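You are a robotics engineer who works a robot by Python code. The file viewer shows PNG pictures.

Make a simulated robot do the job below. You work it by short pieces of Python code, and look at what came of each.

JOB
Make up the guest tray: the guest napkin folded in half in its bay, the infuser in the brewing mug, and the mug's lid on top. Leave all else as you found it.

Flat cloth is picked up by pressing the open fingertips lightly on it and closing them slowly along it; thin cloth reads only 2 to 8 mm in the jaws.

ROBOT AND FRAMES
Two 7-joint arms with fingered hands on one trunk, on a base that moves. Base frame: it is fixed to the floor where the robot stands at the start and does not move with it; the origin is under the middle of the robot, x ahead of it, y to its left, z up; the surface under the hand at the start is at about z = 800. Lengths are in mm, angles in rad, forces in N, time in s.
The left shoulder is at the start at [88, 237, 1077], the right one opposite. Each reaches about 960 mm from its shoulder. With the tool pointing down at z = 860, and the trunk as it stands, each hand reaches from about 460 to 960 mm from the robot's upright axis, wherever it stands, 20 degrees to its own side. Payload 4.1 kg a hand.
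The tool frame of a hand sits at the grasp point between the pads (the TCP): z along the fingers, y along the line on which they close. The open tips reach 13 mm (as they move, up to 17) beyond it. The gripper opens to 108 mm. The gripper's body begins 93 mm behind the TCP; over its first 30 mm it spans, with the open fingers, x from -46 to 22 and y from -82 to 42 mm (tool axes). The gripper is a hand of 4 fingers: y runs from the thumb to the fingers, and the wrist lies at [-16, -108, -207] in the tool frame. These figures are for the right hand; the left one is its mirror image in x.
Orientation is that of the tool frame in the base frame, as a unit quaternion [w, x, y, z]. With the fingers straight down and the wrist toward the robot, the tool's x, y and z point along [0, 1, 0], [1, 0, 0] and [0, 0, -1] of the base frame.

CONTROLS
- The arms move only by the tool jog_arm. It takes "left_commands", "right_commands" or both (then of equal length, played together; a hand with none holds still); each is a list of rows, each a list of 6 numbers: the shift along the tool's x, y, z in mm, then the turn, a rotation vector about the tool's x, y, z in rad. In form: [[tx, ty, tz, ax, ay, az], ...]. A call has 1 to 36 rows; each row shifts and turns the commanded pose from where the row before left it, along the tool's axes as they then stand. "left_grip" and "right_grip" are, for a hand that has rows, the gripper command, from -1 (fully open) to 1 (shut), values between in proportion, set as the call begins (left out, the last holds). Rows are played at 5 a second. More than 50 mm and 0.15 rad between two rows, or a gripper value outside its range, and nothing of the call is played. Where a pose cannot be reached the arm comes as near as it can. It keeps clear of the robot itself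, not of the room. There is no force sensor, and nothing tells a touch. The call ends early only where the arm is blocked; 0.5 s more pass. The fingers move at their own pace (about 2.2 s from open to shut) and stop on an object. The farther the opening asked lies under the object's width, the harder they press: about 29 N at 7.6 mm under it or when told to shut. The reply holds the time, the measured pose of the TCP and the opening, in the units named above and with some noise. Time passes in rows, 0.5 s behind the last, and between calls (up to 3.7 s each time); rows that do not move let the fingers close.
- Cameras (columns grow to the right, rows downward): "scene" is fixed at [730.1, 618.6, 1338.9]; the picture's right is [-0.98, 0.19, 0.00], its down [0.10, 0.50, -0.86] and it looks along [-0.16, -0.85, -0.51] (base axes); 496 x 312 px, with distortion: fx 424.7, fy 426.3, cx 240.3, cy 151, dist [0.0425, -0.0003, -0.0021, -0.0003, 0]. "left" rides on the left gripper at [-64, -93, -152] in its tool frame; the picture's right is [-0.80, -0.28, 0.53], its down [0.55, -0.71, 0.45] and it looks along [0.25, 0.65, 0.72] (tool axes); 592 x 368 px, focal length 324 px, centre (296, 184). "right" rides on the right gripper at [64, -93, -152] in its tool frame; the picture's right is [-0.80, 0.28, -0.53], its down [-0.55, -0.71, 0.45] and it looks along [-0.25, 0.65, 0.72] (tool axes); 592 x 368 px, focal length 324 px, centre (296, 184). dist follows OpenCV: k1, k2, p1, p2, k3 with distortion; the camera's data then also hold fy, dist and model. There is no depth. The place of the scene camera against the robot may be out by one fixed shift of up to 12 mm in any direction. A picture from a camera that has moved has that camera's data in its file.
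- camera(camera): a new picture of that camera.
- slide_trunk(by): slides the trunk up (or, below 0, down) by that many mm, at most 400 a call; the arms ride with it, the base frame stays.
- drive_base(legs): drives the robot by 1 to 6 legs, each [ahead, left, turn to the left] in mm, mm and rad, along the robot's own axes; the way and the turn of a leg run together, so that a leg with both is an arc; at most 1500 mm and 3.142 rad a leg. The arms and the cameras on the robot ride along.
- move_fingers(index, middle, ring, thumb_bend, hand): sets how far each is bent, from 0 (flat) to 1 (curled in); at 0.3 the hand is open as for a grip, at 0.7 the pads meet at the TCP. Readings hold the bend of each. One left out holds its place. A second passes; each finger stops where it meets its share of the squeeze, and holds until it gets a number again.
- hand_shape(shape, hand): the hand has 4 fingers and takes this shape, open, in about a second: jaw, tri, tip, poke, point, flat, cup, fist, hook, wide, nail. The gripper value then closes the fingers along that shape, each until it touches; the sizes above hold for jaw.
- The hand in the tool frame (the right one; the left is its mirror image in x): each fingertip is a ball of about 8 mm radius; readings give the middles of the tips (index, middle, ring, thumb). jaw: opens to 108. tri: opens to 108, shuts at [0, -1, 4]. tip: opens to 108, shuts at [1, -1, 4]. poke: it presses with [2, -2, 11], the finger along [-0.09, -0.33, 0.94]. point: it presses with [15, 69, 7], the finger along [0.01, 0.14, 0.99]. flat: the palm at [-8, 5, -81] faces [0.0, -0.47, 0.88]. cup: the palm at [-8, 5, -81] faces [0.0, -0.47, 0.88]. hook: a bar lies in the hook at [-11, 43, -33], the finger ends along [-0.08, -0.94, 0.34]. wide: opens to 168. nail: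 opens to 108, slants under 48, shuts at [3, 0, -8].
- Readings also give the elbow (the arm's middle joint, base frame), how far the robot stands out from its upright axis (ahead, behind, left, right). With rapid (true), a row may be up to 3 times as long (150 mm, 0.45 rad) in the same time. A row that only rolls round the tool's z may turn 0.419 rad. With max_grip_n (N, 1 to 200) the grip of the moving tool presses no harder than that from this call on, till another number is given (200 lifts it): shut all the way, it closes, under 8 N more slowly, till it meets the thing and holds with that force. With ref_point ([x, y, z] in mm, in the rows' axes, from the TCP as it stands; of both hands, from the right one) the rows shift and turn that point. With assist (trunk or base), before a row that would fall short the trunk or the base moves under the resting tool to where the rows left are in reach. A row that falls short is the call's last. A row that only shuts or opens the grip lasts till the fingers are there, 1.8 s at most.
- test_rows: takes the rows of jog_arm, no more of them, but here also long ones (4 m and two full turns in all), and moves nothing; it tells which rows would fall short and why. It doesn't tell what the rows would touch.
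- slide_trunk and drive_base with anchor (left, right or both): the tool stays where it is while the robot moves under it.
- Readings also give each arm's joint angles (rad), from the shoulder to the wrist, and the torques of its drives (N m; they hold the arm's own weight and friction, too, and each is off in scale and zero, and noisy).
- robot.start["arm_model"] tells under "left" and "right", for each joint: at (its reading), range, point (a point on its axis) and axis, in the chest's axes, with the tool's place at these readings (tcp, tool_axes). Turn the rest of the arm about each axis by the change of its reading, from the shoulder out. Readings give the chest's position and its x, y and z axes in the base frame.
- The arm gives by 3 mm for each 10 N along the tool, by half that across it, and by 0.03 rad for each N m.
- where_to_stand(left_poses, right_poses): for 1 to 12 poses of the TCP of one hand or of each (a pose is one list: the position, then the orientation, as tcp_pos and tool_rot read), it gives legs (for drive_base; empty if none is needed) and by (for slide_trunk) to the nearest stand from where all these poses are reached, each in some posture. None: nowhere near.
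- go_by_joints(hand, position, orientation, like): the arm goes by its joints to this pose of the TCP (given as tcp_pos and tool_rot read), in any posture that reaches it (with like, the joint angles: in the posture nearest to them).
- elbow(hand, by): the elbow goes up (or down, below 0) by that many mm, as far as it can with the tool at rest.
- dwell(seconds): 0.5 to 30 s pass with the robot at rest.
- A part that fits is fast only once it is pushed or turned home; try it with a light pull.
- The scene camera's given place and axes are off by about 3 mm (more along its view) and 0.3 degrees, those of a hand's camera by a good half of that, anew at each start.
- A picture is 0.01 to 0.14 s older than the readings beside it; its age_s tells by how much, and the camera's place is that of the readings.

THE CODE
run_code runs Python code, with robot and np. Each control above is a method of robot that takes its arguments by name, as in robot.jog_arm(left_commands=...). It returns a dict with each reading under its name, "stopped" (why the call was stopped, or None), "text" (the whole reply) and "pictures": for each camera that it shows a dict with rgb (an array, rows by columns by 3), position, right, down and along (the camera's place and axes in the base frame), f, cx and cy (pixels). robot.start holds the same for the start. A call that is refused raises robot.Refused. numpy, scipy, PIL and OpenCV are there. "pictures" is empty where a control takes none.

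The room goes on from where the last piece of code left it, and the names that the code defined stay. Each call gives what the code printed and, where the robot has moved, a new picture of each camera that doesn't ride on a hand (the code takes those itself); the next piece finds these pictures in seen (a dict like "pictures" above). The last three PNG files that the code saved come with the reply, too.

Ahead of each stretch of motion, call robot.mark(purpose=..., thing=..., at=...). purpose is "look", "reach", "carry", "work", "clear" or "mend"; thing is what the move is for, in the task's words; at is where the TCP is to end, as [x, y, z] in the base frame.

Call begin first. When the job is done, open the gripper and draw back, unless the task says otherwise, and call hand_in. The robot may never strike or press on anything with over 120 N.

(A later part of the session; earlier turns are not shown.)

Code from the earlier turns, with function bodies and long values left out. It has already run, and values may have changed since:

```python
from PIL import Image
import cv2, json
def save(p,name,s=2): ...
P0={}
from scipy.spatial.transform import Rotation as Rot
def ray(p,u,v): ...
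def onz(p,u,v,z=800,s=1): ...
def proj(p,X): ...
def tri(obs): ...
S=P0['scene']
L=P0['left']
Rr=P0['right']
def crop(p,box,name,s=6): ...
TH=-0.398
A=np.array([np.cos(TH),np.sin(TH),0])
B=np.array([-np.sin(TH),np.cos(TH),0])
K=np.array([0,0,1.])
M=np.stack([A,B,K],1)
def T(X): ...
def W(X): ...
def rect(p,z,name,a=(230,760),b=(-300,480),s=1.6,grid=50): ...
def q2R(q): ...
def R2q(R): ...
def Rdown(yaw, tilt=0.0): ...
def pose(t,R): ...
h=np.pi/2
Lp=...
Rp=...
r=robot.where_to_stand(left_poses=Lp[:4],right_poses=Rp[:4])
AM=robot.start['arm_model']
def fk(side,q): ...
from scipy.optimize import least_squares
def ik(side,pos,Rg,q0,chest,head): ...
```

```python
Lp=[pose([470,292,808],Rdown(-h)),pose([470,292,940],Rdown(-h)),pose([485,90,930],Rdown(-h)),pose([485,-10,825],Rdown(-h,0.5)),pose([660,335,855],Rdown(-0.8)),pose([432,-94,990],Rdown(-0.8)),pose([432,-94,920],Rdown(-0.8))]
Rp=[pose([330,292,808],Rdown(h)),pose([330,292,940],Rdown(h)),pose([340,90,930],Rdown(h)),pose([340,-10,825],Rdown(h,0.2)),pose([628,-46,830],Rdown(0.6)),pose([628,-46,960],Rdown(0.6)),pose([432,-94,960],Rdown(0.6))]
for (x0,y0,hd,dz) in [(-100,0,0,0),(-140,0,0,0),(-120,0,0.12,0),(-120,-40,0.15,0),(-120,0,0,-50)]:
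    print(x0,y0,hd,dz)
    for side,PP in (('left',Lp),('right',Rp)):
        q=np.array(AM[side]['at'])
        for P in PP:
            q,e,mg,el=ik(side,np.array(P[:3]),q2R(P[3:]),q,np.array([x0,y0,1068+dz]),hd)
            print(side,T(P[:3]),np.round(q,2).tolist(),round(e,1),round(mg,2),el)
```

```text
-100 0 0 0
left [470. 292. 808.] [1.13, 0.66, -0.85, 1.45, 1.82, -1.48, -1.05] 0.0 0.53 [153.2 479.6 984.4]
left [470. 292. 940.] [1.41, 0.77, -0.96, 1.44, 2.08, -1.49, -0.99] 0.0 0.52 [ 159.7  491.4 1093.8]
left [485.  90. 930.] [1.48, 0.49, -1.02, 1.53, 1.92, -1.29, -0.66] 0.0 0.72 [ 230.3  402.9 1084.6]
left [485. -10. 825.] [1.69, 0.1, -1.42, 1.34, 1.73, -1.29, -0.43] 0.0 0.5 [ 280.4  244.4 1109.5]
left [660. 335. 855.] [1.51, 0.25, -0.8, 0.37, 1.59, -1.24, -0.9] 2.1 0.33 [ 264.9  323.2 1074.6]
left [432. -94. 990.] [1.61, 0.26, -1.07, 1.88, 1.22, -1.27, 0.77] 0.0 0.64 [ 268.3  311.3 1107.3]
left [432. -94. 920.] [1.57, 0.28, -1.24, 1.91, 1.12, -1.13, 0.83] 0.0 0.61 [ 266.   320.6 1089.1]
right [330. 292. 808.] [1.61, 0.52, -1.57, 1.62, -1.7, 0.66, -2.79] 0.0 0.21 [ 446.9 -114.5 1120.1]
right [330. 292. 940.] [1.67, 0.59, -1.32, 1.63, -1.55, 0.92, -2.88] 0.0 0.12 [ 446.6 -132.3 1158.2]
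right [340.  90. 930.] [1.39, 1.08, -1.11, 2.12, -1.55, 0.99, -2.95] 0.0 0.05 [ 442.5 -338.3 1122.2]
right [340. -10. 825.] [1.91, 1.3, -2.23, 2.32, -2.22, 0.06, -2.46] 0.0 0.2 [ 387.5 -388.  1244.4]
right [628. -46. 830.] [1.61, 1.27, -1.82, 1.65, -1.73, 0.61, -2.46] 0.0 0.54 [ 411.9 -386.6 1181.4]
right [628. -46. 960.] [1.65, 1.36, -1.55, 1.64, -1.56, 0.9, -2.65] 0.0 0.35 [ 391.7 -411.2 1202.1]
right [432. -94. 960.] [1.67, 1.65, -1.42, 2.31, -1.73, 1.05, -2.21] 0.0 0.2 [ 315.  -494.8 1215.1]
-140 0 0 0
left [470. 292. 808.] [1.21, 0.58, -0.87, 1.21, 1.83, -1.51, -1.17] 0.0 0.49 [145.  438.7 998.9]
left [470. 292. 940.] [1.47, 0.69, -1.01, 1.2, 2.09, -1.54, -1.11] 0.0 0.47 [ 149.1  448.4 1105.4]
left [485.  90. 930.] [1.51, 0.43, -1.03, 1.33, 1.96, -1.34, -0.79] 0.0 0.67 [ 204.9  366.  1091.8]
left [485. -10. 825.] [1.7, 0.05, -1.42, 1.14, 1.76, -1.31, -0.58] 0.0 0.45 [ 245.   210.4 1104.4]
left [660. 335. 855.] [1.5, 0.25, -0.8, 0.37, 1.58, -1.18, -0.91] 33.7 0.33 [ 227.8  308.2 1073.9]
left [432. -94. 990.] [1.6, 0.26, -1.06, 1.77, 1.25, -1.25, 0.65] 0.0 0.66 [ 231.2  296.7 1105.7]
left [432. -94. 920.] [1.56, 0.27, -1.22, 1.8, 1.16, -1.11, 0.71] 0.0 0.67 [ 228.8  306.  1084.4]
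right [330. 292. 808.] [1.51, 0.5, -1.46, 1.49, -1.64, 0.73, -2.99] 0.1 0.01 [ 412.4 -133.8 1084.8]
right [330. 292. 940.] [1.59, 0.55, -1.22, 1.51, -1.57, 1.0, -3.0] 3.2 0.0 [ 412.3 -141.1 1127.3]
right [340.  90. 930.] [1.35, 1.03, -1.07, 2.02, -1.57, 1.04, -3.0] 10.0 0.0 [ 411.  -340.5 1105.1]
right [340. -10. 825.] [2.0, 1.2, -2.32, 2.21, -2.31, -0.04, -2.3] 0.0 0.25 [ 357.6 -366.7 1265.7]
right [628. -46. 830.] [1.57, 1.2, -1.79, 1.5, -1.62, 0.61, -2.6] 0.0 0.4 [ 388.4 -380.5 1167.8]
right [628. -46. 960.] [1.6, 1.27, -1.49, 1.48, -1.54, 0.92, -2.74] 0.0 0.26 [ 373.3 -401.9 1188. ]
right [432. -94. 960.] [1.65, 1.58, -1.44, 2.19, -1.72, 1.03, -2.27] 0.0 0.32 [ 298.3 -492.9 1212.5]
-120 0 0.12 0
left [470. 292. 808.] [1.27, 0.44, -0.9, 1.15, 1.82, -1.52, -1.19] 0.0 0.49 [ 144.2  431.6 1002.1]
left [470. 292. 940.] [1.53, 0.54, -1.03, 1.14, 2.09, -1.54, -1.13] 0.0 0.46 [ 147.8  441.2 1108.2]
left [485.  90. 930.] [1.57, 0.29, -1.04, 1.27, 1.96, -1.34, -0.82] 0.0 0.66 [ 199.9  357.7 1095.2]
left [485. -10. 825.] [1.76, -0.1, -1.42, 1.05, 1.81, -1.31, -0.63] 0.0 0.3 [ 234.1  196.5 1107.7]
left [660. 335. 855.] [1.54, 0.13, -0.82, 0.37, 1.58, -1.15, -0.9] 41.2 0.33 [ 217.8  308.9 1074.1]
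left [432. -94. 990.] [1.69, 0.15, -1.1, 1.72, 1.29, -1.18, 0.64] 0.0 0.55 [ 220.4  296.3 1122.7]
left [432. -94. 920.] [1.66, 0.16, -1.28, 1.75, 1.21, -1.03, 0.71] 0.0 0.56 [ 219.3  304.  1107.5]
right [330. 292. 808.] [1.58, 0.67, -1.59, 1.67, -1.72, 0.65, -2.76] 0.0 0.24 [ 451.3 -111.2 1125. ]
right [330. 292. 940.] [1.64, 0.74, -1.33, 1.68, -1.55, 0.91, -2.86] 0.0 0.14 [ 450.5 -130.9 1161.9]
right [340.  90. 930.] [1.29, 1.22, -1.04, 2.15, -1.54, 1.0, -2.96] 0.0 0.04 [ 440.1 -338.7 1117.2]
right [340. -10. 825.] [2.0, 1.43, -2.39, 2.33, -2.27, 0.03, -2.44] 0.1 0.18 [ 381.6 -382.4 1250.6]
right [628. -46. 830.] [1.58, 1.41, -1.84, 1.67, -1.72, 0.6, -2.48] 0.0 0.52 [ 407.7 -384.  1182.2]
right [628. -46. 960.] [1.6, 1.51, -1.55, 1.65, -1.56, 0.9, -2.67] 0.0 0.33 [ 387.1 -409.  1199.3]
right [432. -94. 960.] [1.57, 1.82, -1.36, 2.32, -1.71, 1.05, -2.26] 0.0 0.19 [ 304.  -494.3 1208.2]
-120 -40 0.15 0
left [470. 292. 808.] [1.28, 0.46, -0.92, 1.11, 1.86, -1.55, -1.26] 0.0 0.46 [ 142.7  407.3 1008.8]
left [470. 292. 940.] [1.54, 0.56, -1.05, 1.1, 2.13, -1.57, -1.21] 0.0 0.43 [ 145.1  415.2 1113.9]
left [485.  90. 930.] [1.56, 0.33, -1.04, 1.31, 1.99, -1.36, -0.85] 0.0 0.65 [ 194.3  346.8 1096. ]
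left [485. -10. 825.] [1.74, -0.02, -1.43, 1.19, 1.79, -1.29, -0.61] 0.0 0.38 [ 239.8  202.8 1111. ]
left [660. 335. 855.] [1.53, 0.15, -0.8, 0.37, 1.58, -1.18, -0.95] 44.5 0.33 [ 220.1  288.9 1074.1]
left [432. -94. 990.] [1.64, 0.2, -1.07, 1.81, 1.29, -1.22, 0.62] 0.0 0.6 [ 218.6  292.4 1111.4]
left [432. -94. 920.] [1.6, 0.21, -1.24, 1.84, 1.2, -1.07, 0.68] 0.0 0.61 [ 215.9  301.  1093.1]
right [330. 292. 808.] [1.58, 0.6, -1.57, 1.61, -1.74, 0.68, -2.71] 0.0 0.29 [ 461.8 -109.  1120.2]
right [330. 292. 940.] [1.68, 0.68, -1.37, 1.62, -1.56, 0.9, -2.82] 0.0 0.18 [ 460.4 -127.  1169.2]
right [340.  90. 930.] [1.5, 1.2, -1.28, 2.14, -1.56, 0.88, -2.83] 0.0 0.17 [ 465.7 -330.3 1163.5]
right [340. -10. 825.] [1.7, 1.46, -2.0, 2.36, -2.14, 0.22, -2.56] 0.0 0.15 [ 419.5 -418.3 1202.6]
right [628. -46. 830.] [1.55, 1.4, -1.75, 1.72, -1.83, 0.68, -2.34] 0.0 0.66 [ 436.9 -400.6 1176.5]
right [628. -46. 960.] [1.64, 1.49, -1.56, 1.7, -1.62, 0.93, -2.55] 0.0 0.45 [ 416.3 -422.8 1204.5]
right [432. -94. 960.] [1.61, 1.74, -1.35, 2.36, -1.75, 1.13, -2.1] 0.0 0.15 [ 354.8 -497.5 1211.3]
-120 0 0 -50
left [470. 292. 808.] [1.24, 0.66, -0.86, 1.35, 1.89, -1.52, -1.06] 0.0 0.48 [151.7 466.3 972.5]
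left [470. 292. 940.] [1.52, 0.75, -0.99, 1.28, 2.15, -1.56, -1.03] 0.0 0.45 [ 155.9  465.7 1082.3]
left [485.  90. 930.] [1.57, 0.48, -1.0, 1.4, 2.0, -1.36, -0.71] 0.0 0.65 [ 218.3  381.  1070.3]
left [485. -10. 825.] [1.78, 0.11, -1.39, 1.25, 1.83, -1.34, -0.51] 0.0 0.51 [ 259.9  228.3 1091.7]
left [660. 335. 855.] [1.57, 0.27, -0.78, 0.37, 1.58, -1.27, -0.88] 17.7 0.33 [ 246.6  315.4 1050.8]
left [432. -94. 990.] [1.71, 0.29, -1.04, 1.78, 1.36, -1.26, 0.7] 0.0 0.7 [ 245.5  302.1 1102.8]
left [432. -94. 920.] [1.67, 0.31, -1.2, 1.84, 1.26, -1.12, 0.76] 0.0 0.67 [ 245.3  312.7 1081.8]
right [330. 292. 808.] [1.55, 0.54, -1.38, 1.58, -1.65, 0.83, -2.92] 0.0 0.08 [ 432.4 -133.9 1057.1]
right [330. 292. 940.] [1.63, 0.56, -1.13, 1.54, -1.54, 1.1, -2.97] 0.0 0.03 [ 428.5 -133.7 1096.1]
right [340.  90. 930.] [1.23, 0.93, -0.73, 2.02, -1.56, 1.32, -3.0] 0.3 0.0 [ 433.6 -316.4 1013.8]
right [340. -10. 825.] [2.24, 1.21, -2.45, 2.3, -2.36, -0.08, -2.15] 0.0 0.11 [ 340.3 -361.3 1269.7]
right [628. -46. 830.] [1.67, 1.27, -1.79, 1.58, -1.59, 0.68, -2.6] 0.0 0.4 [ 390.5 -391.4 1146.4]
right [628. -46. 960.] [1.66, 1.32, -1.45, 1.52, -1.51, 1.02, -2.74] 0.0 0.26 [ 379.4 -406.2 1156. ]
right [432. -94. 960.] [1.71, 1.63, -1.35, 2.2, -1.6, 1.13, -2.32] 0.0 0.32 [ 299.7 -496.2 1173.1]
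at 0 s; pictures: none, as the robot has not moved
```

```python
qR0=np.array(AM['right']['at']);qL0=np.array(AM['left']['at'])
for (x0,y0,hd,dz) in [(-90,0,0,0),(-90,50,-0.2,0),(-60,100,-0.3,0)]:
    print(x0,y0,hd,dz,T([x0,y0,0]))
    for side,PP in (('left',Lp),('right',Rp)):
        q=np.array([0.96,1.08,-0.5,2.0,1.5,-1.4,-0.5])
        for P in PP:
            q,e,mg,el=ik(side,np.array(P[:3]),q2R(P[3:]),q,np.array([x0,y0,1068+dz]),hd)
            print(side,T(P[:3]),np.round(q,2).tolist(),round(e,1),round(mg,2),el)
x0,y0,hd=-90,50,-0.2
ch=np.array([x0,y0,1068.]);Rc=Rot.from_rotvec([0,0,hd]).as_matrix()
P=pose([330,130,1000],Rdown(h))
q1,e,mg,el=ik('right',np.array(P[:3]),q2R(P[3:]),np.array([0.96,1.08,-0.5,2.0,1.5,-1.4,-0.5]),ch,hd);print(np.round(q1,2).tolist(),e,mg)
for s in np.linspace(0,1,11):
    p,R,pts=fk('right',qR0+(q1-qR0)*s)
    print(round(s,1),T(Rc@p+ch),T(Rc@R[:,2]),T(Rc@pts[5]+ch),T(Rc@pts[3]+ch))
p,R,pts=fk('left',qL0);print(T(Rc@p+ch))
```

```text
-90 0 0 0 [-83.  -34.9   0. ]
left [470. 292. 808.] [1.16, 0.7, -0.92, 1.5, 1.87, -1.42, -1.03] 0.0 0.59 [156.  493.7 997. ]
left [470. 292. 940.] [1.4, 0.8, -0.97, 1.49, 2.09, -1.47, -0.96] 0.0 0.54 [ 162.5  501.1 1094.2]
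left [485.  90. 930.] [1.47, 0.5, -1.02, 1.58, 1.92, -1.27, -0.63] 0.0 0.73 [ 236.9  411.3 1084.2]
left [485. -10. 825.] [1.69, 0.11, -1.43, 1.38, 1.72, -1.28, -0.4] 0.0 0.51 [ 289.2  251.4 1110.9]
left [660. 335. 855.] [1.47, 0.38, -1.02, 0.64, 1.76, -1.16, -0.75] 0.0 0.61 [ 256.2  373.2 1067.6]
left [432. -94. 990.] [1.66, 0.29, -1.12, 1.91, 1.24, -1.22, 0.82] 0.0 0.61 [ 275.1  318.5 1127.8]
left [432. -94. 920.] [1.6, 0.29, -1.28, 1.93, 1.11, -1.1, 0.88] 0.0 0.58 [ 275.   324.5 1101.5]
right [330. 292. 808.] [1.05, 0.37, -1.07, 2.01, 0.87, -1.3, 0.51] 0.0 0.5 [ 420.2 -133.7  909.4]
right [330. 292. 940.] [1.4, 0.5, -1.06, 2.06, 1.19, -1.26, 0.65] 0.0 0.46 [ 460.2 -127.  1054.9]
right [340.  90. 930.] [0.81, 0.47, -0.37, 2.51, 1.24, -1.91, 0.44] 0.9 0.0 [ 403.6 -218.3  862. ]
right [340. -10. 825.] [0.27, 0.19, 0.06, 2.51, 1.16, -2.01, -0.24] 39.1 0.0 [ 225.4 -239.8  715.8]
right [628. -46. 830.] [0.62, 0.86, -0.44, 2.02, 0.77, -1.48, 0.62] 0.0 0.5 [ 380.4 -379.1  887.9]
right [628. -46. 960.] [1.01, 1.2, -0.7, 2.05, 1.14, -1.38, 0.81] 0.0 0.46 [ 415.2 -416.5 1053.9]
right [432. -94. 960.] [0.69, 0.93, -0.09, 2.51, 1.24, -2.01, 0.95] 44.6 0.0 [ 394.9 -393.1  928.3]
-90 50 -0.2 0 [-102.3   11.2    0. ]
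left [470. 292. 808.] [1.01, 0.89, -0.82, 1.69, 1.82, -1.36, -0.88] 0.0 0.65 [175.2 543.6 985.5]
left [470. 292. 940.] [1.26, 0.99, -0.86, 1.68, 2.04, -1.41, -0.8] 0.0 0.59 [ 185.2  551.1 1080.1]
left [485.  90. 930.] [1.4, 0.66, -0.99, 1.71, 1.85, -1.23, -0.48] 0.0 0.77 [ 271.5  446.6 1075.9]
left [485. -10. 825.] [1.64, 0.25, -1.42, 1.44, 1.68, -1.29, -0.28] 0.0 0.65 [ 321.   274.9 1105.5]
left [660. 335. 855.] [1.34, 0.72, -1.09, 1.09, 1.72, -1.05, -0.45] 0.0 0.96 [ 255.6  471.  1059.9]
left [432. -94. 990.] [1.67, 0.41, -1.18, 1.93, 1.22, -1.21, 0.95] 0.0 0.58 [ 311.   329.6 1144.1]
left [432. -94. 920.] [1.6, 0.4, -1.31, 1.95, 1.08, -1.12, 1.01] 0.0 0.56 [ 313.4  333.5 1111.5]
right [330. 292. 808.] [1.1, 0.27, -1.1, 1.94, 0.96, -1.26, 0.36] 0.0 0.57 [ 370.5 -144.1  917.4]
right [330. 292. 940.] [1.43, 0.39, -1.05, 1.98, 1.26, -1.22, 0.49] 0.0 0.53 [ 407.4 -141.6 1054.4]
right [340.  90. 930.] [1.13, 0.83, -0.81, 2.41, 1.41, -1.3, 0.37] 0.0 0.1 [ 380.8 -338.4 1013.8]
right [340. -10. 825.] [0.42, 0.83, -0.41, 2.51, 1.31, -1.29, -0.1] 0.1 0.0 [ 231.1 -433.   843.7]
right [628. -46. 830.] [0.86, 0.82, -0.7, 1.83, 0.88, -1.31, 0.56] 0.0 0.68 [ 339.6 -371.5  931.9]
right [628. -46. 960.] [1.19, 1.01, -0.86, 1.85, 1.18, -1.3, 0.66] 0.0 0.66 [ 362.7 -389.8 1060.9]
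right [432. -94. 960.] [0.75, 0.87, -0.24, 2.51, 1.13, -1.89, 0.85] 0.7 0.0 [ 313.  -410.   926.2]
-60 100 -0.3 0 [-94.1  68.9   0. ]
left [470. 292. 808.] [0.92, 0.95, -0.77, 1.87, 1.75, -1.29, -0.71] 0.0 0.64 [205.6 594.9 975. ]
left [470. 292. 940.] [1.18, 1.06, -0.78, 1.87, 1.98, -1.35, -0.63] 0.0 0.65 [ 219.6  602.  1068.3]
left [485.  90. 930.] [1.37, 0.69, -0.98, 1.81, 1.76, -1.2, -0.31] 0.0 0.7 [ 314.6  478.9 1068.8]
left [485. -10. 825.] [1.63, 0.26, -1.41, 1.46, 1.66, -1.29, -0.17] 0.0 0.66 [ 353.8  293.3 1103.2]
left [660. 335. 855.] [1.3, 0.89, -1.15, 1.38, 1.64, -0.95, -0.2] 0.0 1.06 [ 274.   544.2 1066.6]
left [432. -94. 990.] [1.73, 0.41, -1.24, 1.92, 1.2, -1.2, 1.08] 0.0 0.6 [ 346.4  336.2 1163.8]
left [432. -94. 920.] [1.65, 0.39, -1.37, 1.94, 1.05, -1.12, 1.14] 0.0 0.57 [ 351.4  337.7 1128.7]
right [330. 292. 808.] [1.08, 0.29, -1.11, 2.04, 1.0, -1.26, 0.33] 0.0 0.47 [ 359.5 -143.6  913.3]
right [330. 292. 940.] [1.42, 0.41, -1.04, 2.08, 1.3, -1.22, 0.46] 0.0 0.44 [ 398.  -142.5 1051.7]
right [340.  90. 930.] [1.1, 0.84, -0.75, 2.43, 1.49, -1.31, 0.26] 0.0 0.08 [ 345.4 -336.  1005.7]
right [340. -10. 825.] [0.43, 0.89, -0.38, 2.48, 1.46, -1.27, -0.23] 0.0 0.03 [ 191.7 -421.   859.2]
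right [628. -46. 830.] [0.88, 0.8, -0.7, 1.8, 0.93, -1.29, 0.45] 0.0 0.71 [ 313.2 -347.6  932.4]
right [628. -46. 960.] [1.19, 0.98, -0.84, 1.82, 1.22, -1.29, 0.55] 0.0 0.69 [ 334.9 -366.9 1057. ]
right [432. -94. 960.] [0.86, 1.26, -0.51, 2.49, 1.26, -1.42, 0.85] 0.1 0.02 [ 237.2 -467.2 1041.2]
[1.34, 0.76, -0.8, 2.33, 1.53, -1.32, 0.46] 0.016265648081482918 0.18526320843202715
0.0 [ 537.3 -163.8 1056.2] [ 0.  0. -1.] [ 433.  -201.3 1262.4] [ 306.5 -465.8 1106.4]
0.1 [ 468.5  -36.3 1092.8] [-0.2  0.5 -0.9] [ 410.6 -179.9 1268.3] [ 319.7 -451.6 1101. ]
0.2 [ 385.2   45.3 1171.7] [-0.5  0.7 -0.5] [ 393.8 -164.  1276.1] [ 332.2 -436.5 1096.1]
0.3 [ 330.1   76.8 1273.1] [-0.6  0.8  0.1] [ 383.8 -150.8 1283.5] [ 344.1 -420.6 1091.8]
0.4 [ 329.1   79.  1363.4] [-0.5  0.6  0.6] [ 380.3 -136.8 1288.6] [ 355.1 -403.9 1087.9]
0.5 [ 376.7   81.5 1409.5] [0.  0.5 0.9] [ 381.5 -119.5 1289.5] [ 365.3 -386.5 1084.6]
0.6 [ 440.4  102.8 1392.8] [0.5 0.5 0.7] [ 384.3  -97.2 1285. ] [ 374.6 -368.5 1081.8]
0.7 [ 480.5  139.5 1317. ] [0.8 0.6 0.2] [ 385.2  -69.9 1274.2] [ 383.  -349.8 1079.5]
0.8 [ 471.5  170.4 1205.3] [ 0.7  0.6 -0.4] [ 380.6  -39.  1257. ] [ 390.5 -330.7 1077.6]
0.9 [ 413.8  171.4 1089.9] [ 0.4  0.4 -0.8] [ 368.1   -7.3 1234.1] [ 396.9 -311.  1076.2]
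1.0 [ 330.  130. 1000.] [-0. -0. -1.] [ 346.3   21.8 1206.9] [ 402.3 -291.  1075.2]
[442.  396.7 995.5]
at 0 s; pictures: none, as the robot has not moved
```

```python
from scipy.spatial.transform import Slerp
def rows_from(p0,R0,poses):
    rows=[];p=np.array(p0,float);R=R0
    for pp,RR in poses:
        rows.append([float(v) for v in np.r_[R.T@(pp-p),Rot.from_matrix(R.T@RR).as_rotvec()]]);p=np.array(pp,float);R=RR
    return rows
st=robot.start
CMD={s:(np.array(st[s+'_tcp_pos'],float),q2R(st[s+'_tool_rot'])) for s in ('left','right')}
def test_stand(x0,y0,hd,dz,Lw,Rw):
    Rc=Rot.from_rotvec([0,0,hd]).as_matrix()
    f=lambda w:[(Rc.T@(W(t)-np.array([x0,y0,dz])),Rc.T@R) for t,R in w]
    r=robot.test_rows(left_commands=rows_from(*CMD['left'],f(Lw)),right_commands=rows_from(*CMD['right'],f(Rw)))
    return r
Lw=[([480,330,960],Rdown(-h)),([475,292,808],Rdown(-h)),([475,292,940],Rdown(-h)),([485,90,930],Rdown(-h)),([485,-10,825],Rdown(-h,0.3)),([485,-10,950],Rdown(-h,0.3))]
Rw=[([330,200,980],Rdown(h)),([330,292,808],Rdown(h)),([330,292,940],Rdown(h)),([340,90,930],Rdown(h)),([340,-10,825],Rdown(h,0.3)),([340,-10,950],Rdown(h,0.3))]
for s in [(0,0,0,0),(-60,0,0,0),(-90,0,0,0),(-90,0,0,60),(-110,-30,0.12,0)]:
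    r=test_stand(*s,Lw,Rw);print(s,r['text']);print()
print(r.keys())
```

```text
(0, 0, 0, 0) right hand would fall short: row 5, 6 (row 5: joint 4 at its end (1 is at the shoulder); short by 106.0 mm and 0.209 rad; the last pose is in reach with the trunk moved by -50.0 mm; with assist the robot looks for a place from which the rows are in reach)
left fingertips at the last pose, as now bent (base frame): [[412.0, -247.0, 928.0], [429.0, -255.0, 928.0], [445.0, -263.0, 932.0], [471.0, -146.0, 967.0]]
right fingertips at the last pose, as now bent (base frame): [[323.0, -82.0, 964.0], [341.0, -88.0, 964.0], [357.0, -97.0, 968.0], [293.0, -196.0, 929.0]]

(-60, 0, 0, 0) right hand would fall short: row 6 (row 6: joint 3, 4 at its end (1 is at the shoulder); short by 27.0 mm and 0.0 rad; another posture of the arm reaches the last pose; with assist the robot looks for a place from which the rows are in reach)
left fingertips at the last pose, as now bent (base frame): [[472.0, -247.0, 929.0], [489.0, -255.0, 928.0], [505.0, -263.0, 932.0], [531.0, -146.0, 967.0]]
right fingertips at the last pose, as now bent (base frame): [[383.0, -82.0, 964.0], [401.0, -88.0, 965.0], [417.0, -97.0, 968.0], [353.0, -196.0, 930.0]]

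(-90, 0, 0, 0) every row is in reach
left fingertips at the last pose, as now bent (base frame): [[502.0, -247.0, 929.0], [519.0, -255.0, 928.0], [535.0, -263.0, 932.0], [561.0, -146.0, 967.0]]
right fingertips at the last pose, as now bent (base frame): [[413.0, -82.0, 964.0], [431.0, -88.0, 965.0], [447.0, -97.0, 968.0], [383.0, -196.0, 930.0]]

(-90, 0, 0, 60) every row is in reach
left fingertips at the last pose, as now bent (base frame): [[502.0, -247.0, 869.0], [519.0, -255.0, 868.0], [535.0, -263.0, 872.0], [561.0, -146.0, 907.0]]
right fingertips at the last pose, as now bent (base frame): [[413.0, -82.0, 904.0], [431.0, -88.0, 905.0], [447.0, -96.0, 908.0], [383.0, -196.0, 870.0]]

(-110, -30, 0.12, 0) right hand would fall short: row 6 (row 6: joint 3, 4 at its end (1 is at the shoulder); short by 28.0 mm and 0.0 rad; another posture of the arm reaches the last pose; with assist the robot looks for a place from which the rows are in reach)
left fingertips at the last pose, as now bent (base frame): [[492.0, -278.0, 929.0], [508.0, -288.0, 928.0], [523.0, -298.0, 932.0], [563.0, -185.0, 967.0]]
right fingertips at the last pose, as now bent (base frame): [[424.0, -104.0, 964.0], [441.0, -112.0, 965.0], [456.0, -122.0, 968.0], [380.0, -213.0, 930.0]]

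dict_keys(['stopped', 'text', 'right hand would fall short', 'left fingertips at the last pose, as now bent (base frame)', 'right fingertips at the last pose, as now bent (base frame)', 'pictures'])
at 0 s; pictures: scene
```

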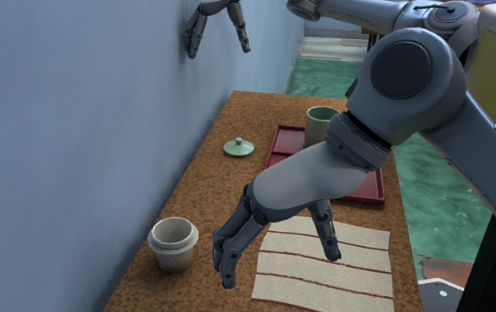

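```python
Lw2=Lw+[([560,200,980],Rdown(-0.9)),([660,335,940],Rdown(-0.6)),([660,335,850],Rdown(-0.6)),([660,335,1000],Rdown(-0.6)),([432,-94,1010],Rdown(-0.6)),([432,-94,915],Rdown(-0.6)),([432,-94,1020],Rdown(-0.6)),([480,300,1050],Rdown(-0.3)),([480,300,1050],Rdown(-0.3)),([480,300,1050],Rdown(-0.3)),([480,300,1050],Rdown(-0.3))]
Rw2=Rw+[([520,-250,1000],Rdown(0.7))]*7+[([628,-46,900],Rdown(0.7)),([628,-46,825],Rdown(0.7)),([628,-46,970],Rdown(0.7)),([432,-94,950],Rdown(0.7))]
for s in [(-100,0,0,0),(-110,20,-0.1,0),(-100,40,-0.15,0),(-100,60,-0.2,0),(-120,0,0,0)]:
    try:
        r=test_stand(*s,Lw2,Rw2);print(s,r['text'].split('\n')[:-2]);print()
    except robot.Refused as e: print(e)
```

```text
(-100, 0, 0, 0) ['right hand would fall short: row 7, 8, 9, 10, 11, 12, 13, 14, 15, 16, 17 (row 7: joint 3, 5 at its end (1 is at the shoulder); short by 298.0 mm and 0.908 rad; another posture of the arm reaches the last pose; with assist the robot looks for a place from which the rows are in reach)']

(-110, 20, -0.1, 0) ['left hand would fall short: row 5, 6 (row 5: the arm would meet the other arm; short by 37.0 mm and 0.07 rad; another posture of the arm reaches the last pose; with assist the robot looks for a place from which the rows are in reach)', 'right hand would fall short: row 4, 5, 6, 7, 8, 9, 10, 11, 12, 13, 14 (row 4: joint 7 at its end (1 is at the shoulder); short by 36.0 mm and 0.0 rad; another posture of the arm reaches the last pose; with assist the robot looks for a place from which the rows are in reach)']

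(-100, 40, -0.15, 0) ['left hand would fall short: row 5, 6 (row 5: the arm would meet the other arm; short by 78.0 mm and 0.157 rad; another posture of the arm reaches the last pose; with assist the robot looks for a place from which the rows are in reach)', 'right hand would fall short: row 4, 5, 6, 7, 8, 9, 10, 11, 12, 13, 14 (row 4: joint 7 at its end (1 is at the shoulder); short by 84.0 mm and 0.0 rad; another posture of the arm reaches the last pose; with assist the robot looks for a place from which the rows are in reach)']

(-100, 60, -0.2, 0) ['left hand would fall short: row 5, 6, 7 (row 5: the arm would meet the other arm; short by 132.0 mm and 0.262 rad; another posture of the arm reaches the last pose; with assist the robot looks for a place from which the rows are in reach)', 'right hand would fall short: row 1, 2, 3, 4, 5, 6, 7, 8, 9, 10, 11, 12, 13, 14, 16 (row 1: joint 7 at its end (1 is at the shoulder); short by 19.0 mm and 0.07 rad; another posture of the arm reaches the last pose; with assist the robot looks for a place from which the rows are in reach)']

(-120, 0, 0, 0) ['left hand would fall short: row 10 (row 10: the arm is stretched; short by 30.0 mm and 0.0 rad; another posture of the arm reaches the last pose; with assist the robot looks for a place from which the rows are in reach)', 'right hand would fall short: row 5, 6, 7, 8, 9, 10, 11, 12, 13, 14 (row 5: joint 7 at its end (1 is at the shoulder); short by 123.0 mm and 0.244 rad; another posture of the arm reaches the last pose; with assist the robot looks for a place from which the rows are in reach)']
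at 0 s; pictures: scene
```

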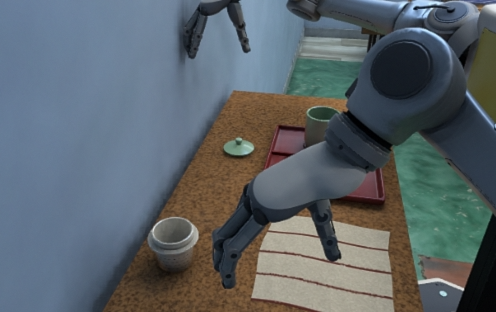

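```python
import time,re
t0=time.time()
Lw2=Lw+[([560,200,980],Rdown(-0.6)),([660,335,940],Rdown(0.2)),([660,335,850],Rdown(0.2)),([660,335,1000],Rdown(0.2)),([432,-94,1010],Rdown(-0.4)),([432,-94,915],Rdown(-0.4)),([432,-94,1020],Rdown(-0.4)),([480,300,1050],Rdown(-0.3)),([480,300,1050],Rdown(-0.3)),([480,300,1050],Rdown(-0.3)),([480,300,1050],Rdown(-0.3))]
Rw2=Rw+[([520,-300,1000],Rdown(0.7))]*7+[([628,-46,900],Rdown(0.7)),([628,-46,825],Rdown(0.7)),([628,-46,970],Rdown(0.7)),([432,-94,950],Rdown(0.7))]
for x0 in (-70,-120):
  for y0 in (-80,-150):
    for hd in (-0.25,-0.1,0.05):
        s=(x0,y0,hd,0)
        try:
            r=test_stand(*s,Lw2,Rw2);print(s,T([x0,y0,0]),[re.sub(r'; (another|the last|with assist).*','',l) for l in r['text'].split('\n')[:-2]])
        except robot.Refused as e: print(e)
print(time.time()-t0)
```

```text
(-70, -80, -0.25, 0) [ -33.5 -100.9    0. ] ['every row is in reach']
(-70, -80, -0.1, 0) [ -33.5 -100.9    0. ] ['every row is in reach']
(-70, -80, 0.05, 0) [ -33.5 -100.9    0. ] ['every row is in reach']
(-70, -150, -0.25, 0) [  -6.4 -165.4    0. ] ['left hand would fall short: row 14, 15, 16, 17 (row 14: joint 3, 4 at its end (1 is at the shoulder); short by 374.0 mm and 0.087 rad']
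(-70, -150, -0.1, 0) [  -6.4 -165.4    0. ] ['every row is in reach']
(-70, -150, 0.05, 0) [  -6.4 -165.4    0. ] ['every row is in reach']
(-120, -80, -0.25, 0) [ -79.6 -120.3    0. ] ['right hand would fall short: row 2, 3, 4, 7, 8, 9, 10, 11, 12, 13, 14, 16, 17 (row 2: joint 7 at its end (1 is at the shoulder); short by 195.0 mm and 0.017 rad']
(-120, -80, -0.1, 0) [ -79.6 -120.3    0. ] ['every row is in reach']
(-120, -80, 0.05, 0) [ -79.6 -120.3    0. ] ['every row is in reach']
(-120, -150, -0.25, 0) [ -52.5 -184.8    0. ] ['right hand would fall short: row 1, 2, 3, 4 (row 1: joint 7 at its end (1 is at the shoulder); short by 3.0 mm and 0.0 rad']
(-120, -150, -0.1, 0) [ -52.5 -184.8    0. ] ['right hand would fall short: row 2, 3 (row 2: joint 7 at its end (1 is at the shoulder); short by 3.0 mm and 0.0 rad']
(-120, -150, 0.05, 0) [ -52.5 -184.8    0. ] ['every row is in reach']
17.74273681640625
at 0 s; pictures: scene
```

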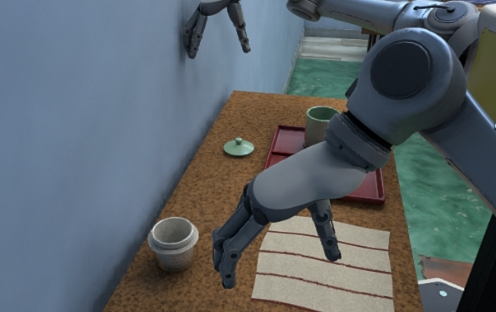

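```python
def snap(c,n=4):
    ps=[robot.camera(camera=c)['pictures'][c] for _ in range(n)]
    p=dict(ps[0]);p['rgb']=np.clip(np.mean([np.asarray(q['rgb'],float) for q in ps],0)+.5,0,255).astype(np.uint8)
    for k in ('position','right','down','along'): p[k]=np.mean([np.asarray(q[k],float) for q in ps],0)
    return p
PIC={}
def snapall(tag,cs=('scene','left','right')):
    for c in cs: PIC[tag,c]=snap(c)
def show(tag,cs=('scene','left','right')):
    for c in cs: save(PIC[tag,c],c+'.png',3 if c=='scene' else 2)
def rep(r,sides=('left','right')):
    global LAST;LAST=r
    print('t',r['t'],'stopped',r['stopped'],'base',r.get('robot x, y, heading'),'chest',r.get('chest position'))
    for s in sides:
        p=np.array(r[s+'_tcp_pos']);R=q2R(r[s+'_tool_rot'])
        print(s,'T',T(p),'err',T(p-CMD[s][0]),'roterr',np.round(T(Rot.from_matrix(R@CMD[s][1].T).as_rotvec()),3).tolist(),'w',r[s+'_gripper_width'],'bend',r[s+'_bend'])
        print('   tips',r[s+'_fingertips'],'q',r[s+'_joint angles'],'tau',r[s+'_joint torques'],'elb',T(r[s+'_elbow']))
snapall(0)
robot.mark(purpose='reach',thing='guest napkin',at=[533,171,991])
r=robot.drive_base(legs=[[-85,-100,0]])
CMD={s:(np.array(r[s+'_tcp_pos'],float),q2R(r[s+'_tool_rot'])) for s in ('left','right')}
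rep(r);snapall(1);show(1)
```

```text
t 1.7 stopped None base [-86.3, -101.2, -0.001] chest [-83.5, -100.6, 1068.5]
left T [425.2 361.6 990.8] err [0. 0. 0.] roterr [0.0, 0.0, 0.0] w 107.5 bend [0.3, 0.3, 0.3, 0.3]
   tips [[-9.4, 61.1, 4.9], [10.3, 62.0, 4.5], [28.3, 61.4, -0.3], [7.3, -61.0, 2.1]] q [0.96, 1.08, -0.497, 2.199, 1.052, -1.742, 1.049] tau [19.63, 12.2, 9.12, -0.72, -1.49, 0.22, -0.12] elb [  67.1  489.3 1020.8]
right T [ 627.6 -168.9 1050.6] err [0. 0. 0.] roterr [0.0, 0.0, 0.0] w 107.7 bend [0.3, 0.3, 0.3, 0.3]
   tips [[9.5, 61.3, 3.8], [-10.7, 61.6, 3.9], [-28.4, 62.0, 0.3], [-7.2, -60.7, 1.1]] q [1.148, 1.264, -0.475, 1.799, -1.864, 1.651, -2.463] tau [19.96, 9.61, 10.4, -1.75, 0.08, -0.7, -0.04] elb [ 461.5 -511.3 1106.6]
at 2 s; pictures: scene, scene.png, left.png, right.png
```

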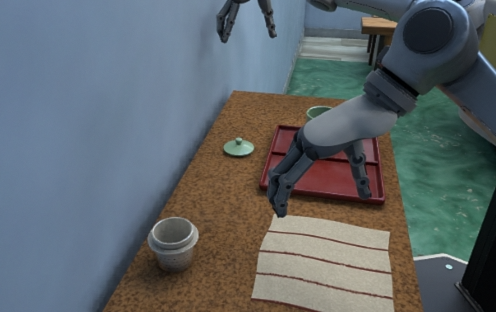

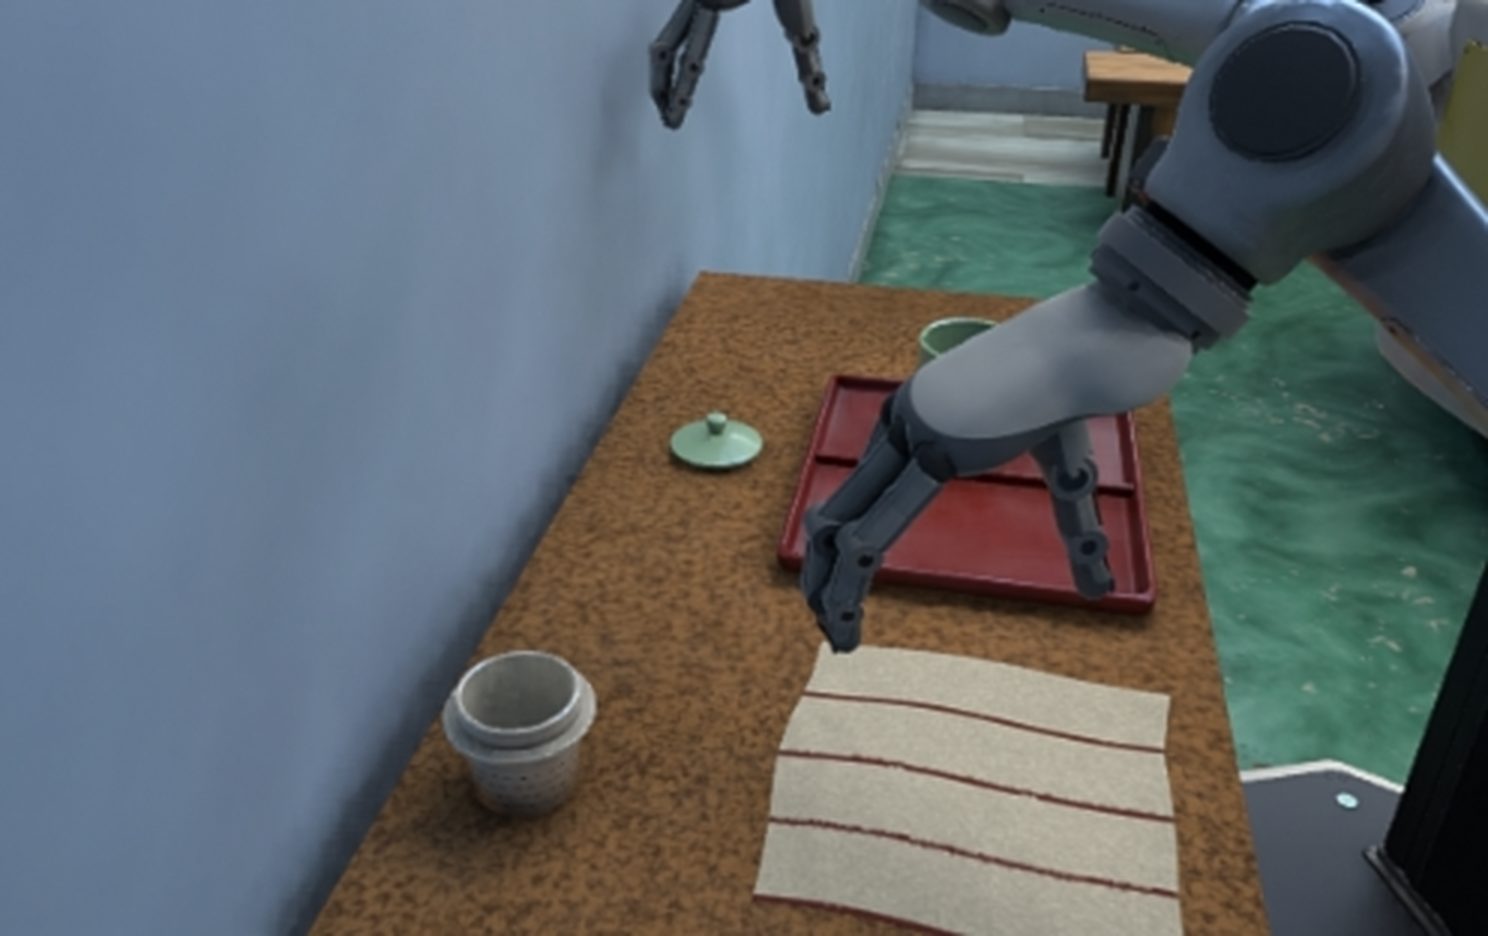

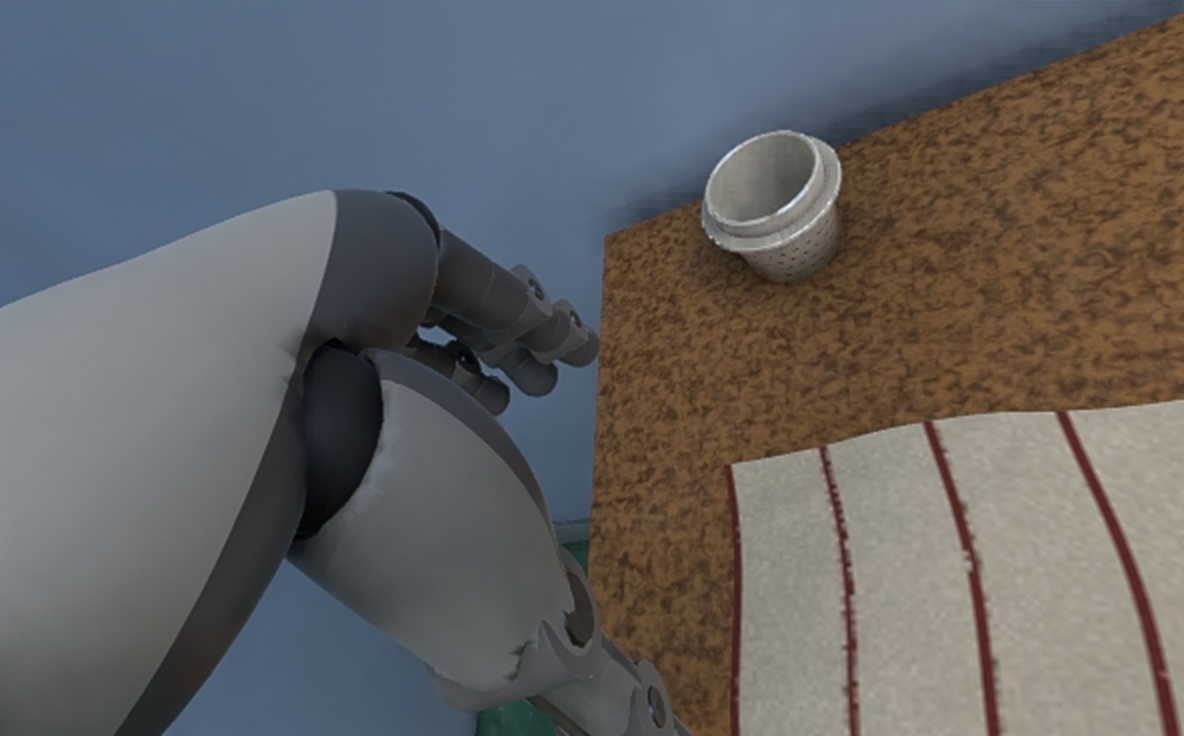

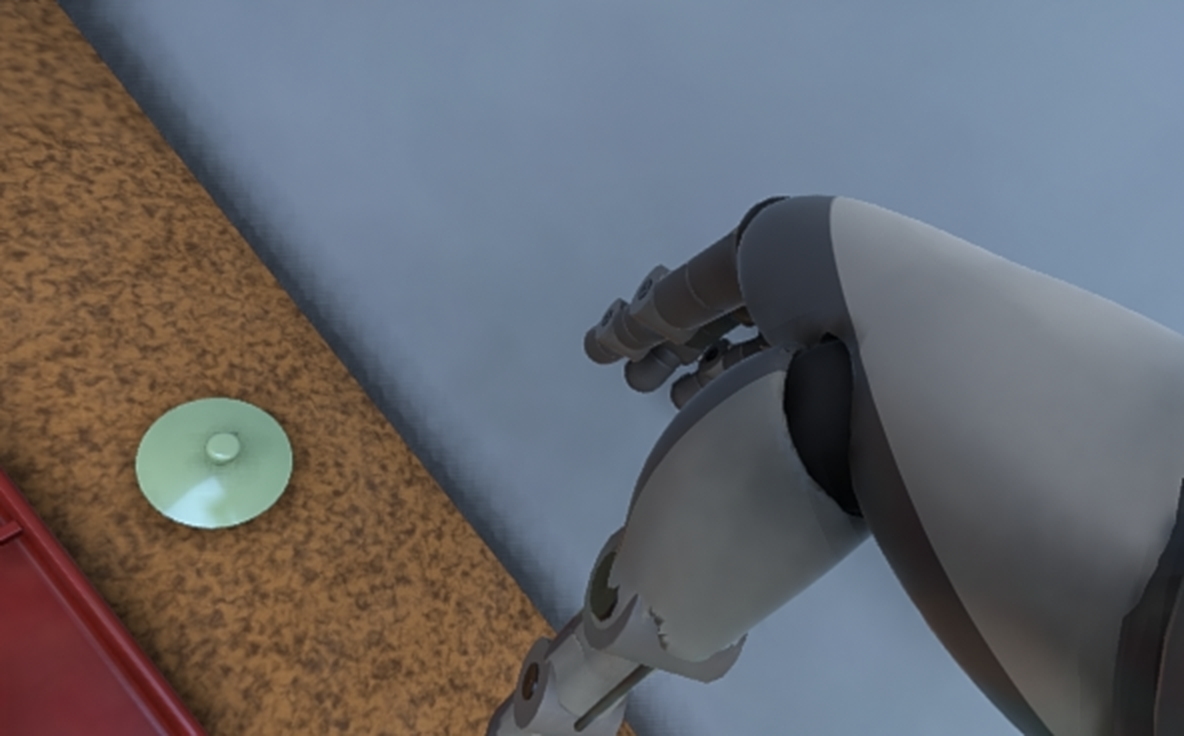

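```python
def gray(p,z,a,b,s=1.0):
    im=rect(p,z,None,a,b,s,0).astype(np.float32).mean(2)
    return cv2.GaussianBlur(im,(0,0),1.0*s)-cv2.GaussianBlur(im,(0,0),5*s)
def match(p,q,a,b,zs,m=12,s=2.0):
    out=[]
    for z in zs:
        g1=gray(p,z,a,b,s);g2=gray(q,z,(a[0]-m,a[1]+m),(b[0]-m,b[1]+m),s)
        c=cv2.matchTemplate(g2,g1,cv2.TM_CCOEFF_NORMED);i,j=np.unravel_index(c.argmax(),c.shape)
        di=dj=0
        if 0<i<c.shape[0]-1 and 0<j<c.shape[1]-1:
            di=.5*(c[i-1,j]-c[i+1,j])/(c[i-1,j]-2*c[i,j]+c[i+1,j]);dj=.5*(c[i,j-1]-c[i,j+1])/(c[i,j-1]-2*c[i,j]+c[i,j+1])
        out.append((z,round(float(c.max()),2),round(float(m-(i+di)/s),1),round(float(m-(j+dj)/s),1)))
    return out
print('L0-L1',match(PIC[0,'left'],PIC[1,'left'],(530,610),(330,460),[794,797,800,803]))
print('R0-R1',match(PIC[0,'right'],PIC[1,'right'],(630,710),(20,140),[794,797,800,803]))
print('S-L1',match(PIC[1,'scene'],PIC[1,'left'],(540,610),(200,330),[794,797,800,803]))
print('S-R1',match(PIC[1,'scene'],PIC[1,'right'],(580,700),(20,170),[794,797,800,803]))
print('L1-R1',match(PIC[1,'left'],PIC[1,'right'],(640,710),(130,220),[794,797,800,803]))
rect(PIC[1,'scene'],800,'a.png',a=(260,580),b=(-230,430),s=2.2);rect(PIC[1,'left'],800,'b.png',a=(260,580),b=(-230,430),s=2.2);
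```

```text
L0-L1 [(794, 0.98, 0.7, 4.3), (797, 0.98, 0.4, 3.2), (800, 0.99, 0.0, 2.1), (803, 0.99, -0.3, 0.9)]
R0-R1 [(794, 0.99, 1.7, 3.6), (797, 0.99, 1.4, 2.7), (800, 0.99, 1.1, 1.7), (803, 0.98, 0.8, 0.8)]
S-L1 [(794, 0.9, -0.2, 2.2), (797, 0.91, -1.2, -1.0), (800, 0.91, -2.3, -4.3), (803, 0.93, -3.3, -7.5)]
S-R1 [(794, 0.24, 0.0, 12.0), (797, 0.52, 0.2, 9.4), (800, 0.53, 0.5, 3.3), (803, 0.54, 0.7, -2.7)]
L1-R1 [(794, 0.3, -1.0, 12.0), (797, 0.42, 0.3, 10.4), (800, 0.45, 1.9, 7.2), (803, 0.49, 3.3, 4.0)]
at 2 s; pictures: a.png, b.png
```

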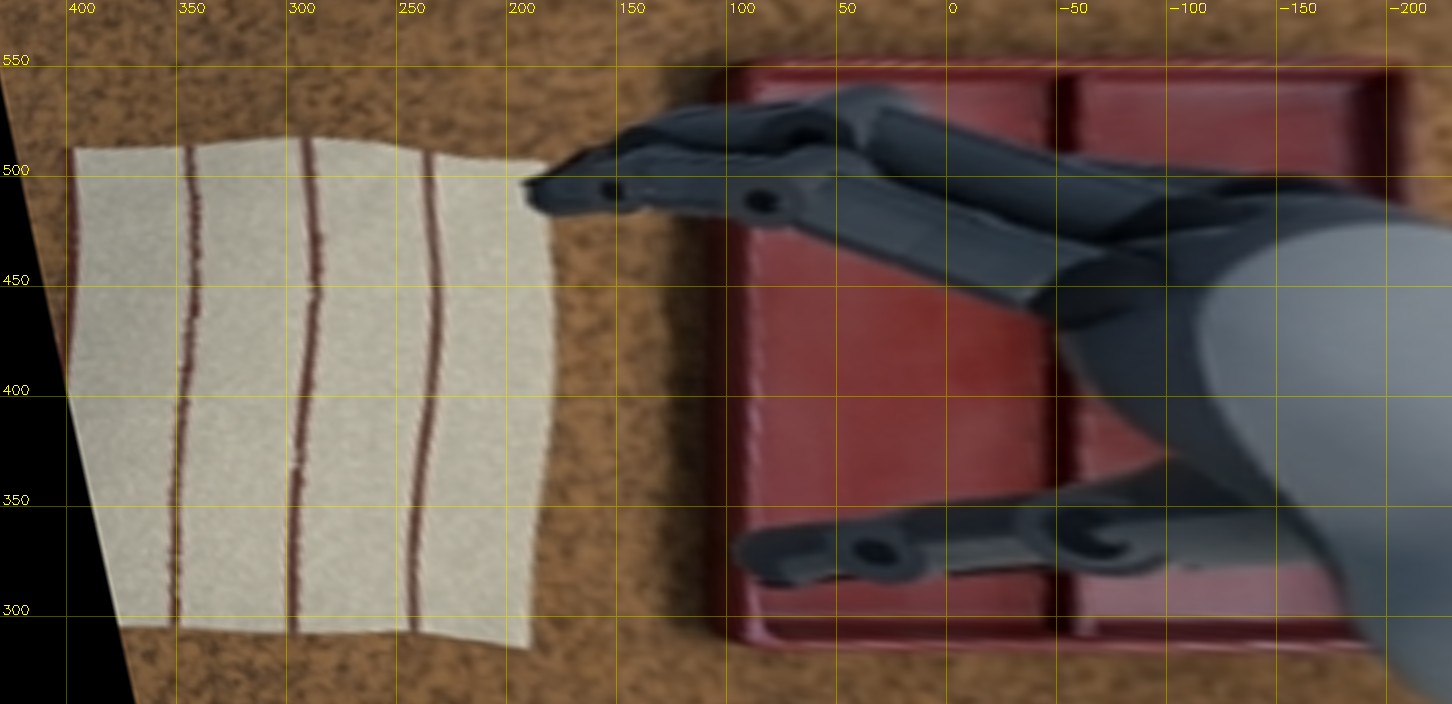

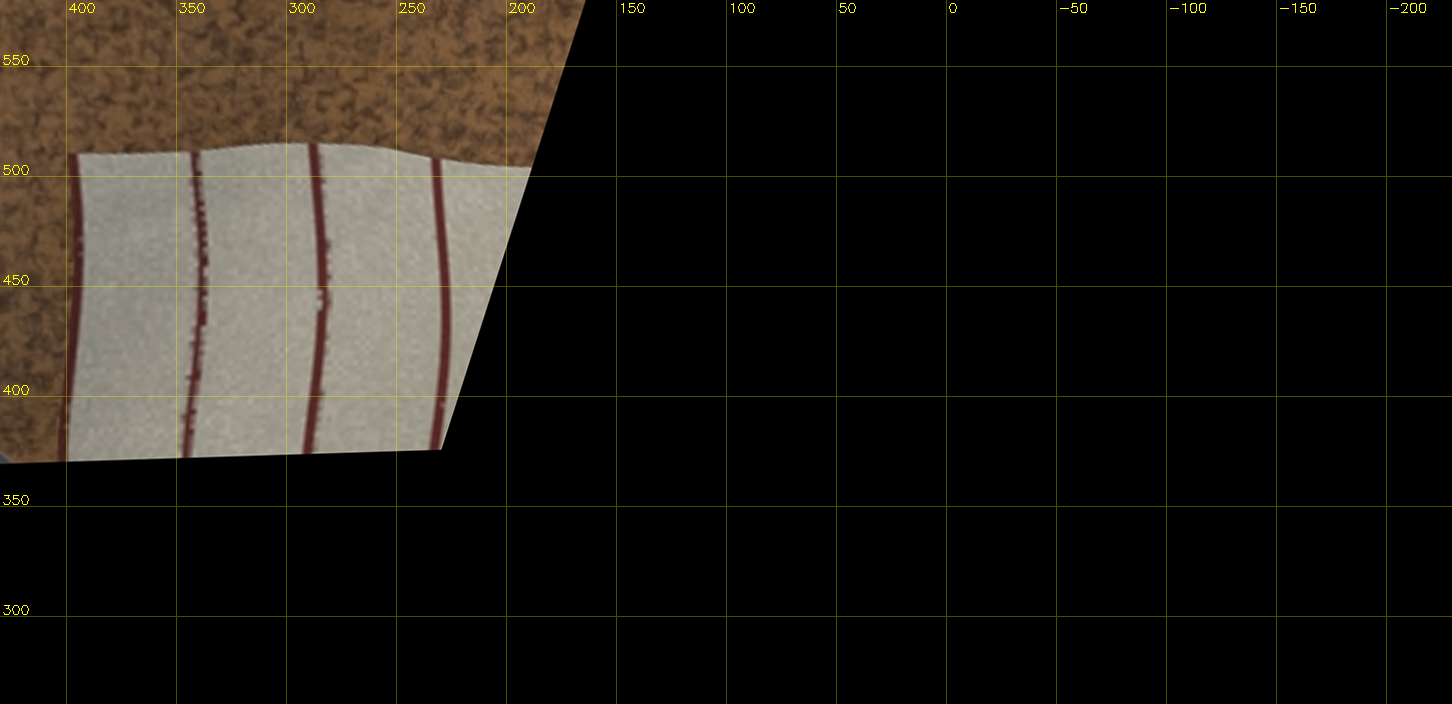

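```python
from scipy.interpolate import PchipInterpolator, CubicSpline
def path(side,wps,n,ease=0.5,ts=None):
    p0,R0=CMD[side]
    Ps=np.array([p0]+[W(t) for t,R in wps]);Rs=[R0]+[R for t,R in wps]
    if ts is None:
        d=[max(np.linalg.norm(Ps[i+1]-Ps[i]),330*Rot.from_matrix(Rs[i].T@Rs[i+1]).magnitude(),1e-3) for i in range(len(wps))]
        ts=np.r_[0,np.cumsum(d)];ts=ts/ts[-1]
    else: ts=np.r_[0,ts]
    f=PchipInterpolator(ts,Ps@M);sl=Slerp(ts,Rot.from_matrix(np.array(Rs)))
    u=np.arange(1,n+1)/n;u=(1-ease)*u+ease*(3*u*u-2*u**3);u=np.clip(u,0,1)
    return [(W(f(x)),sl(x).as_matrix()) for x in u]
def okrows(rows): return all(np.linalg.norm(r[:3])<=49 and np.linalg.norm(r[3:])<=0.148 for r in rows)
def plan(left=None,right=None,n=None,ease=0.5,tsl=None,tsr=None):
    for nn in ([n] if n else range(1,37)):
        PS={s:path(s,w,nn,ease,ts) for s,w,ts in (('left',left,tsl),('right',right,tsr)) if w}
        RW={s:rows_from(*CMD[s],PS[s]) for s in PS}
        if all(okrows(r) for r in RW.values()): return PS,RW
    raise ValueError('too long')
def go(left=None,right=None,n=None,ease=0.5,lg=None,rg=None,test=True,dry=False,tsl=None,tsr=None,hold=0,**kw):
    PS,RW=plan(left,right,n,ease,tsl,tsr)
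    args={s+'_commands':RW[s]+[[0.]*6]*hold for s in RW}
    if test or dry:
        t=robot.test_rows(**args)
        if dry or 'every row is in reach' not in t['text']:
            print('TEST',len(list(RW.values())[0]),t['text']);return None
    if lg is not None: args['left_grip']=lg
    if rg is not None: args['right_grip']=rg
    r=robot.jog_arm(**args,**kw)
    for s in PS: CMD[s]=PS[s][-1]
    print('rows',len(list(RW.values())[0]));rep(r,tuple(PS))
    if r['stopped']: print(r['text'])
    return r
robot.mark(purpose='reach',thing='guest napkin',at=W([475,290,808]).tolist())
r=go(left=[([455,345,985],Rdown(-0.7))],right=[([480,-130,1030],Rdown(1.25))],lg=-0.4,rg=-0.2,ease=0.3)
snapall(2);show(2)
```

```text
rows 9
t 4.5 stopped None base [-86.1, -101.1, -0.001] chest [-81.5, -99.9, 1067.7]
left T [454.3 346.1 984.3] err [-0.7  1.1 -0.7] roterr [0.003, -0.0, 0.002] w 76.6 bend [0.42, 0.42, 0.42, 0.42]
   tips [[-8.8, 45.5, 5.8], [10.1, 46.8, 4.2], [27.3, 46.5, 0.0], [4.7, -46.3, 2.5]] q [0.988, 1.018, -0.386, 1.864, 1.625, -1.527, -0.15] tau [21.36, 13.33, 10.15, 0.51, -0.64, 0.53, -0.02] elb [  89.2  479.5 1018.3]
right T [ 481.5 -128.4 1030.2] err [1.5 1.6 0.2] roterr [0.002, 0.004, -0.003] w 64.7 bend [0.46, 0.46, 0.46, 0.46]
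   tips [[9.3, 40.1, 4.6], [-10.2, 40.5, 4.6], [-27.0, 41.1, 0.0], [-4.8, -39.3, 2.1]] q [0.983, 1.232, -0.333, 2.046, -1.463, 1.489, -2.986] tau [18.28, 10.57, 9.2, -2.12, 0.67, -0.76, -0.02] elb [ 451.2 -521.2 1063.8]
at 5 s; pictures: scene, scene.png, left.png, right.png
```

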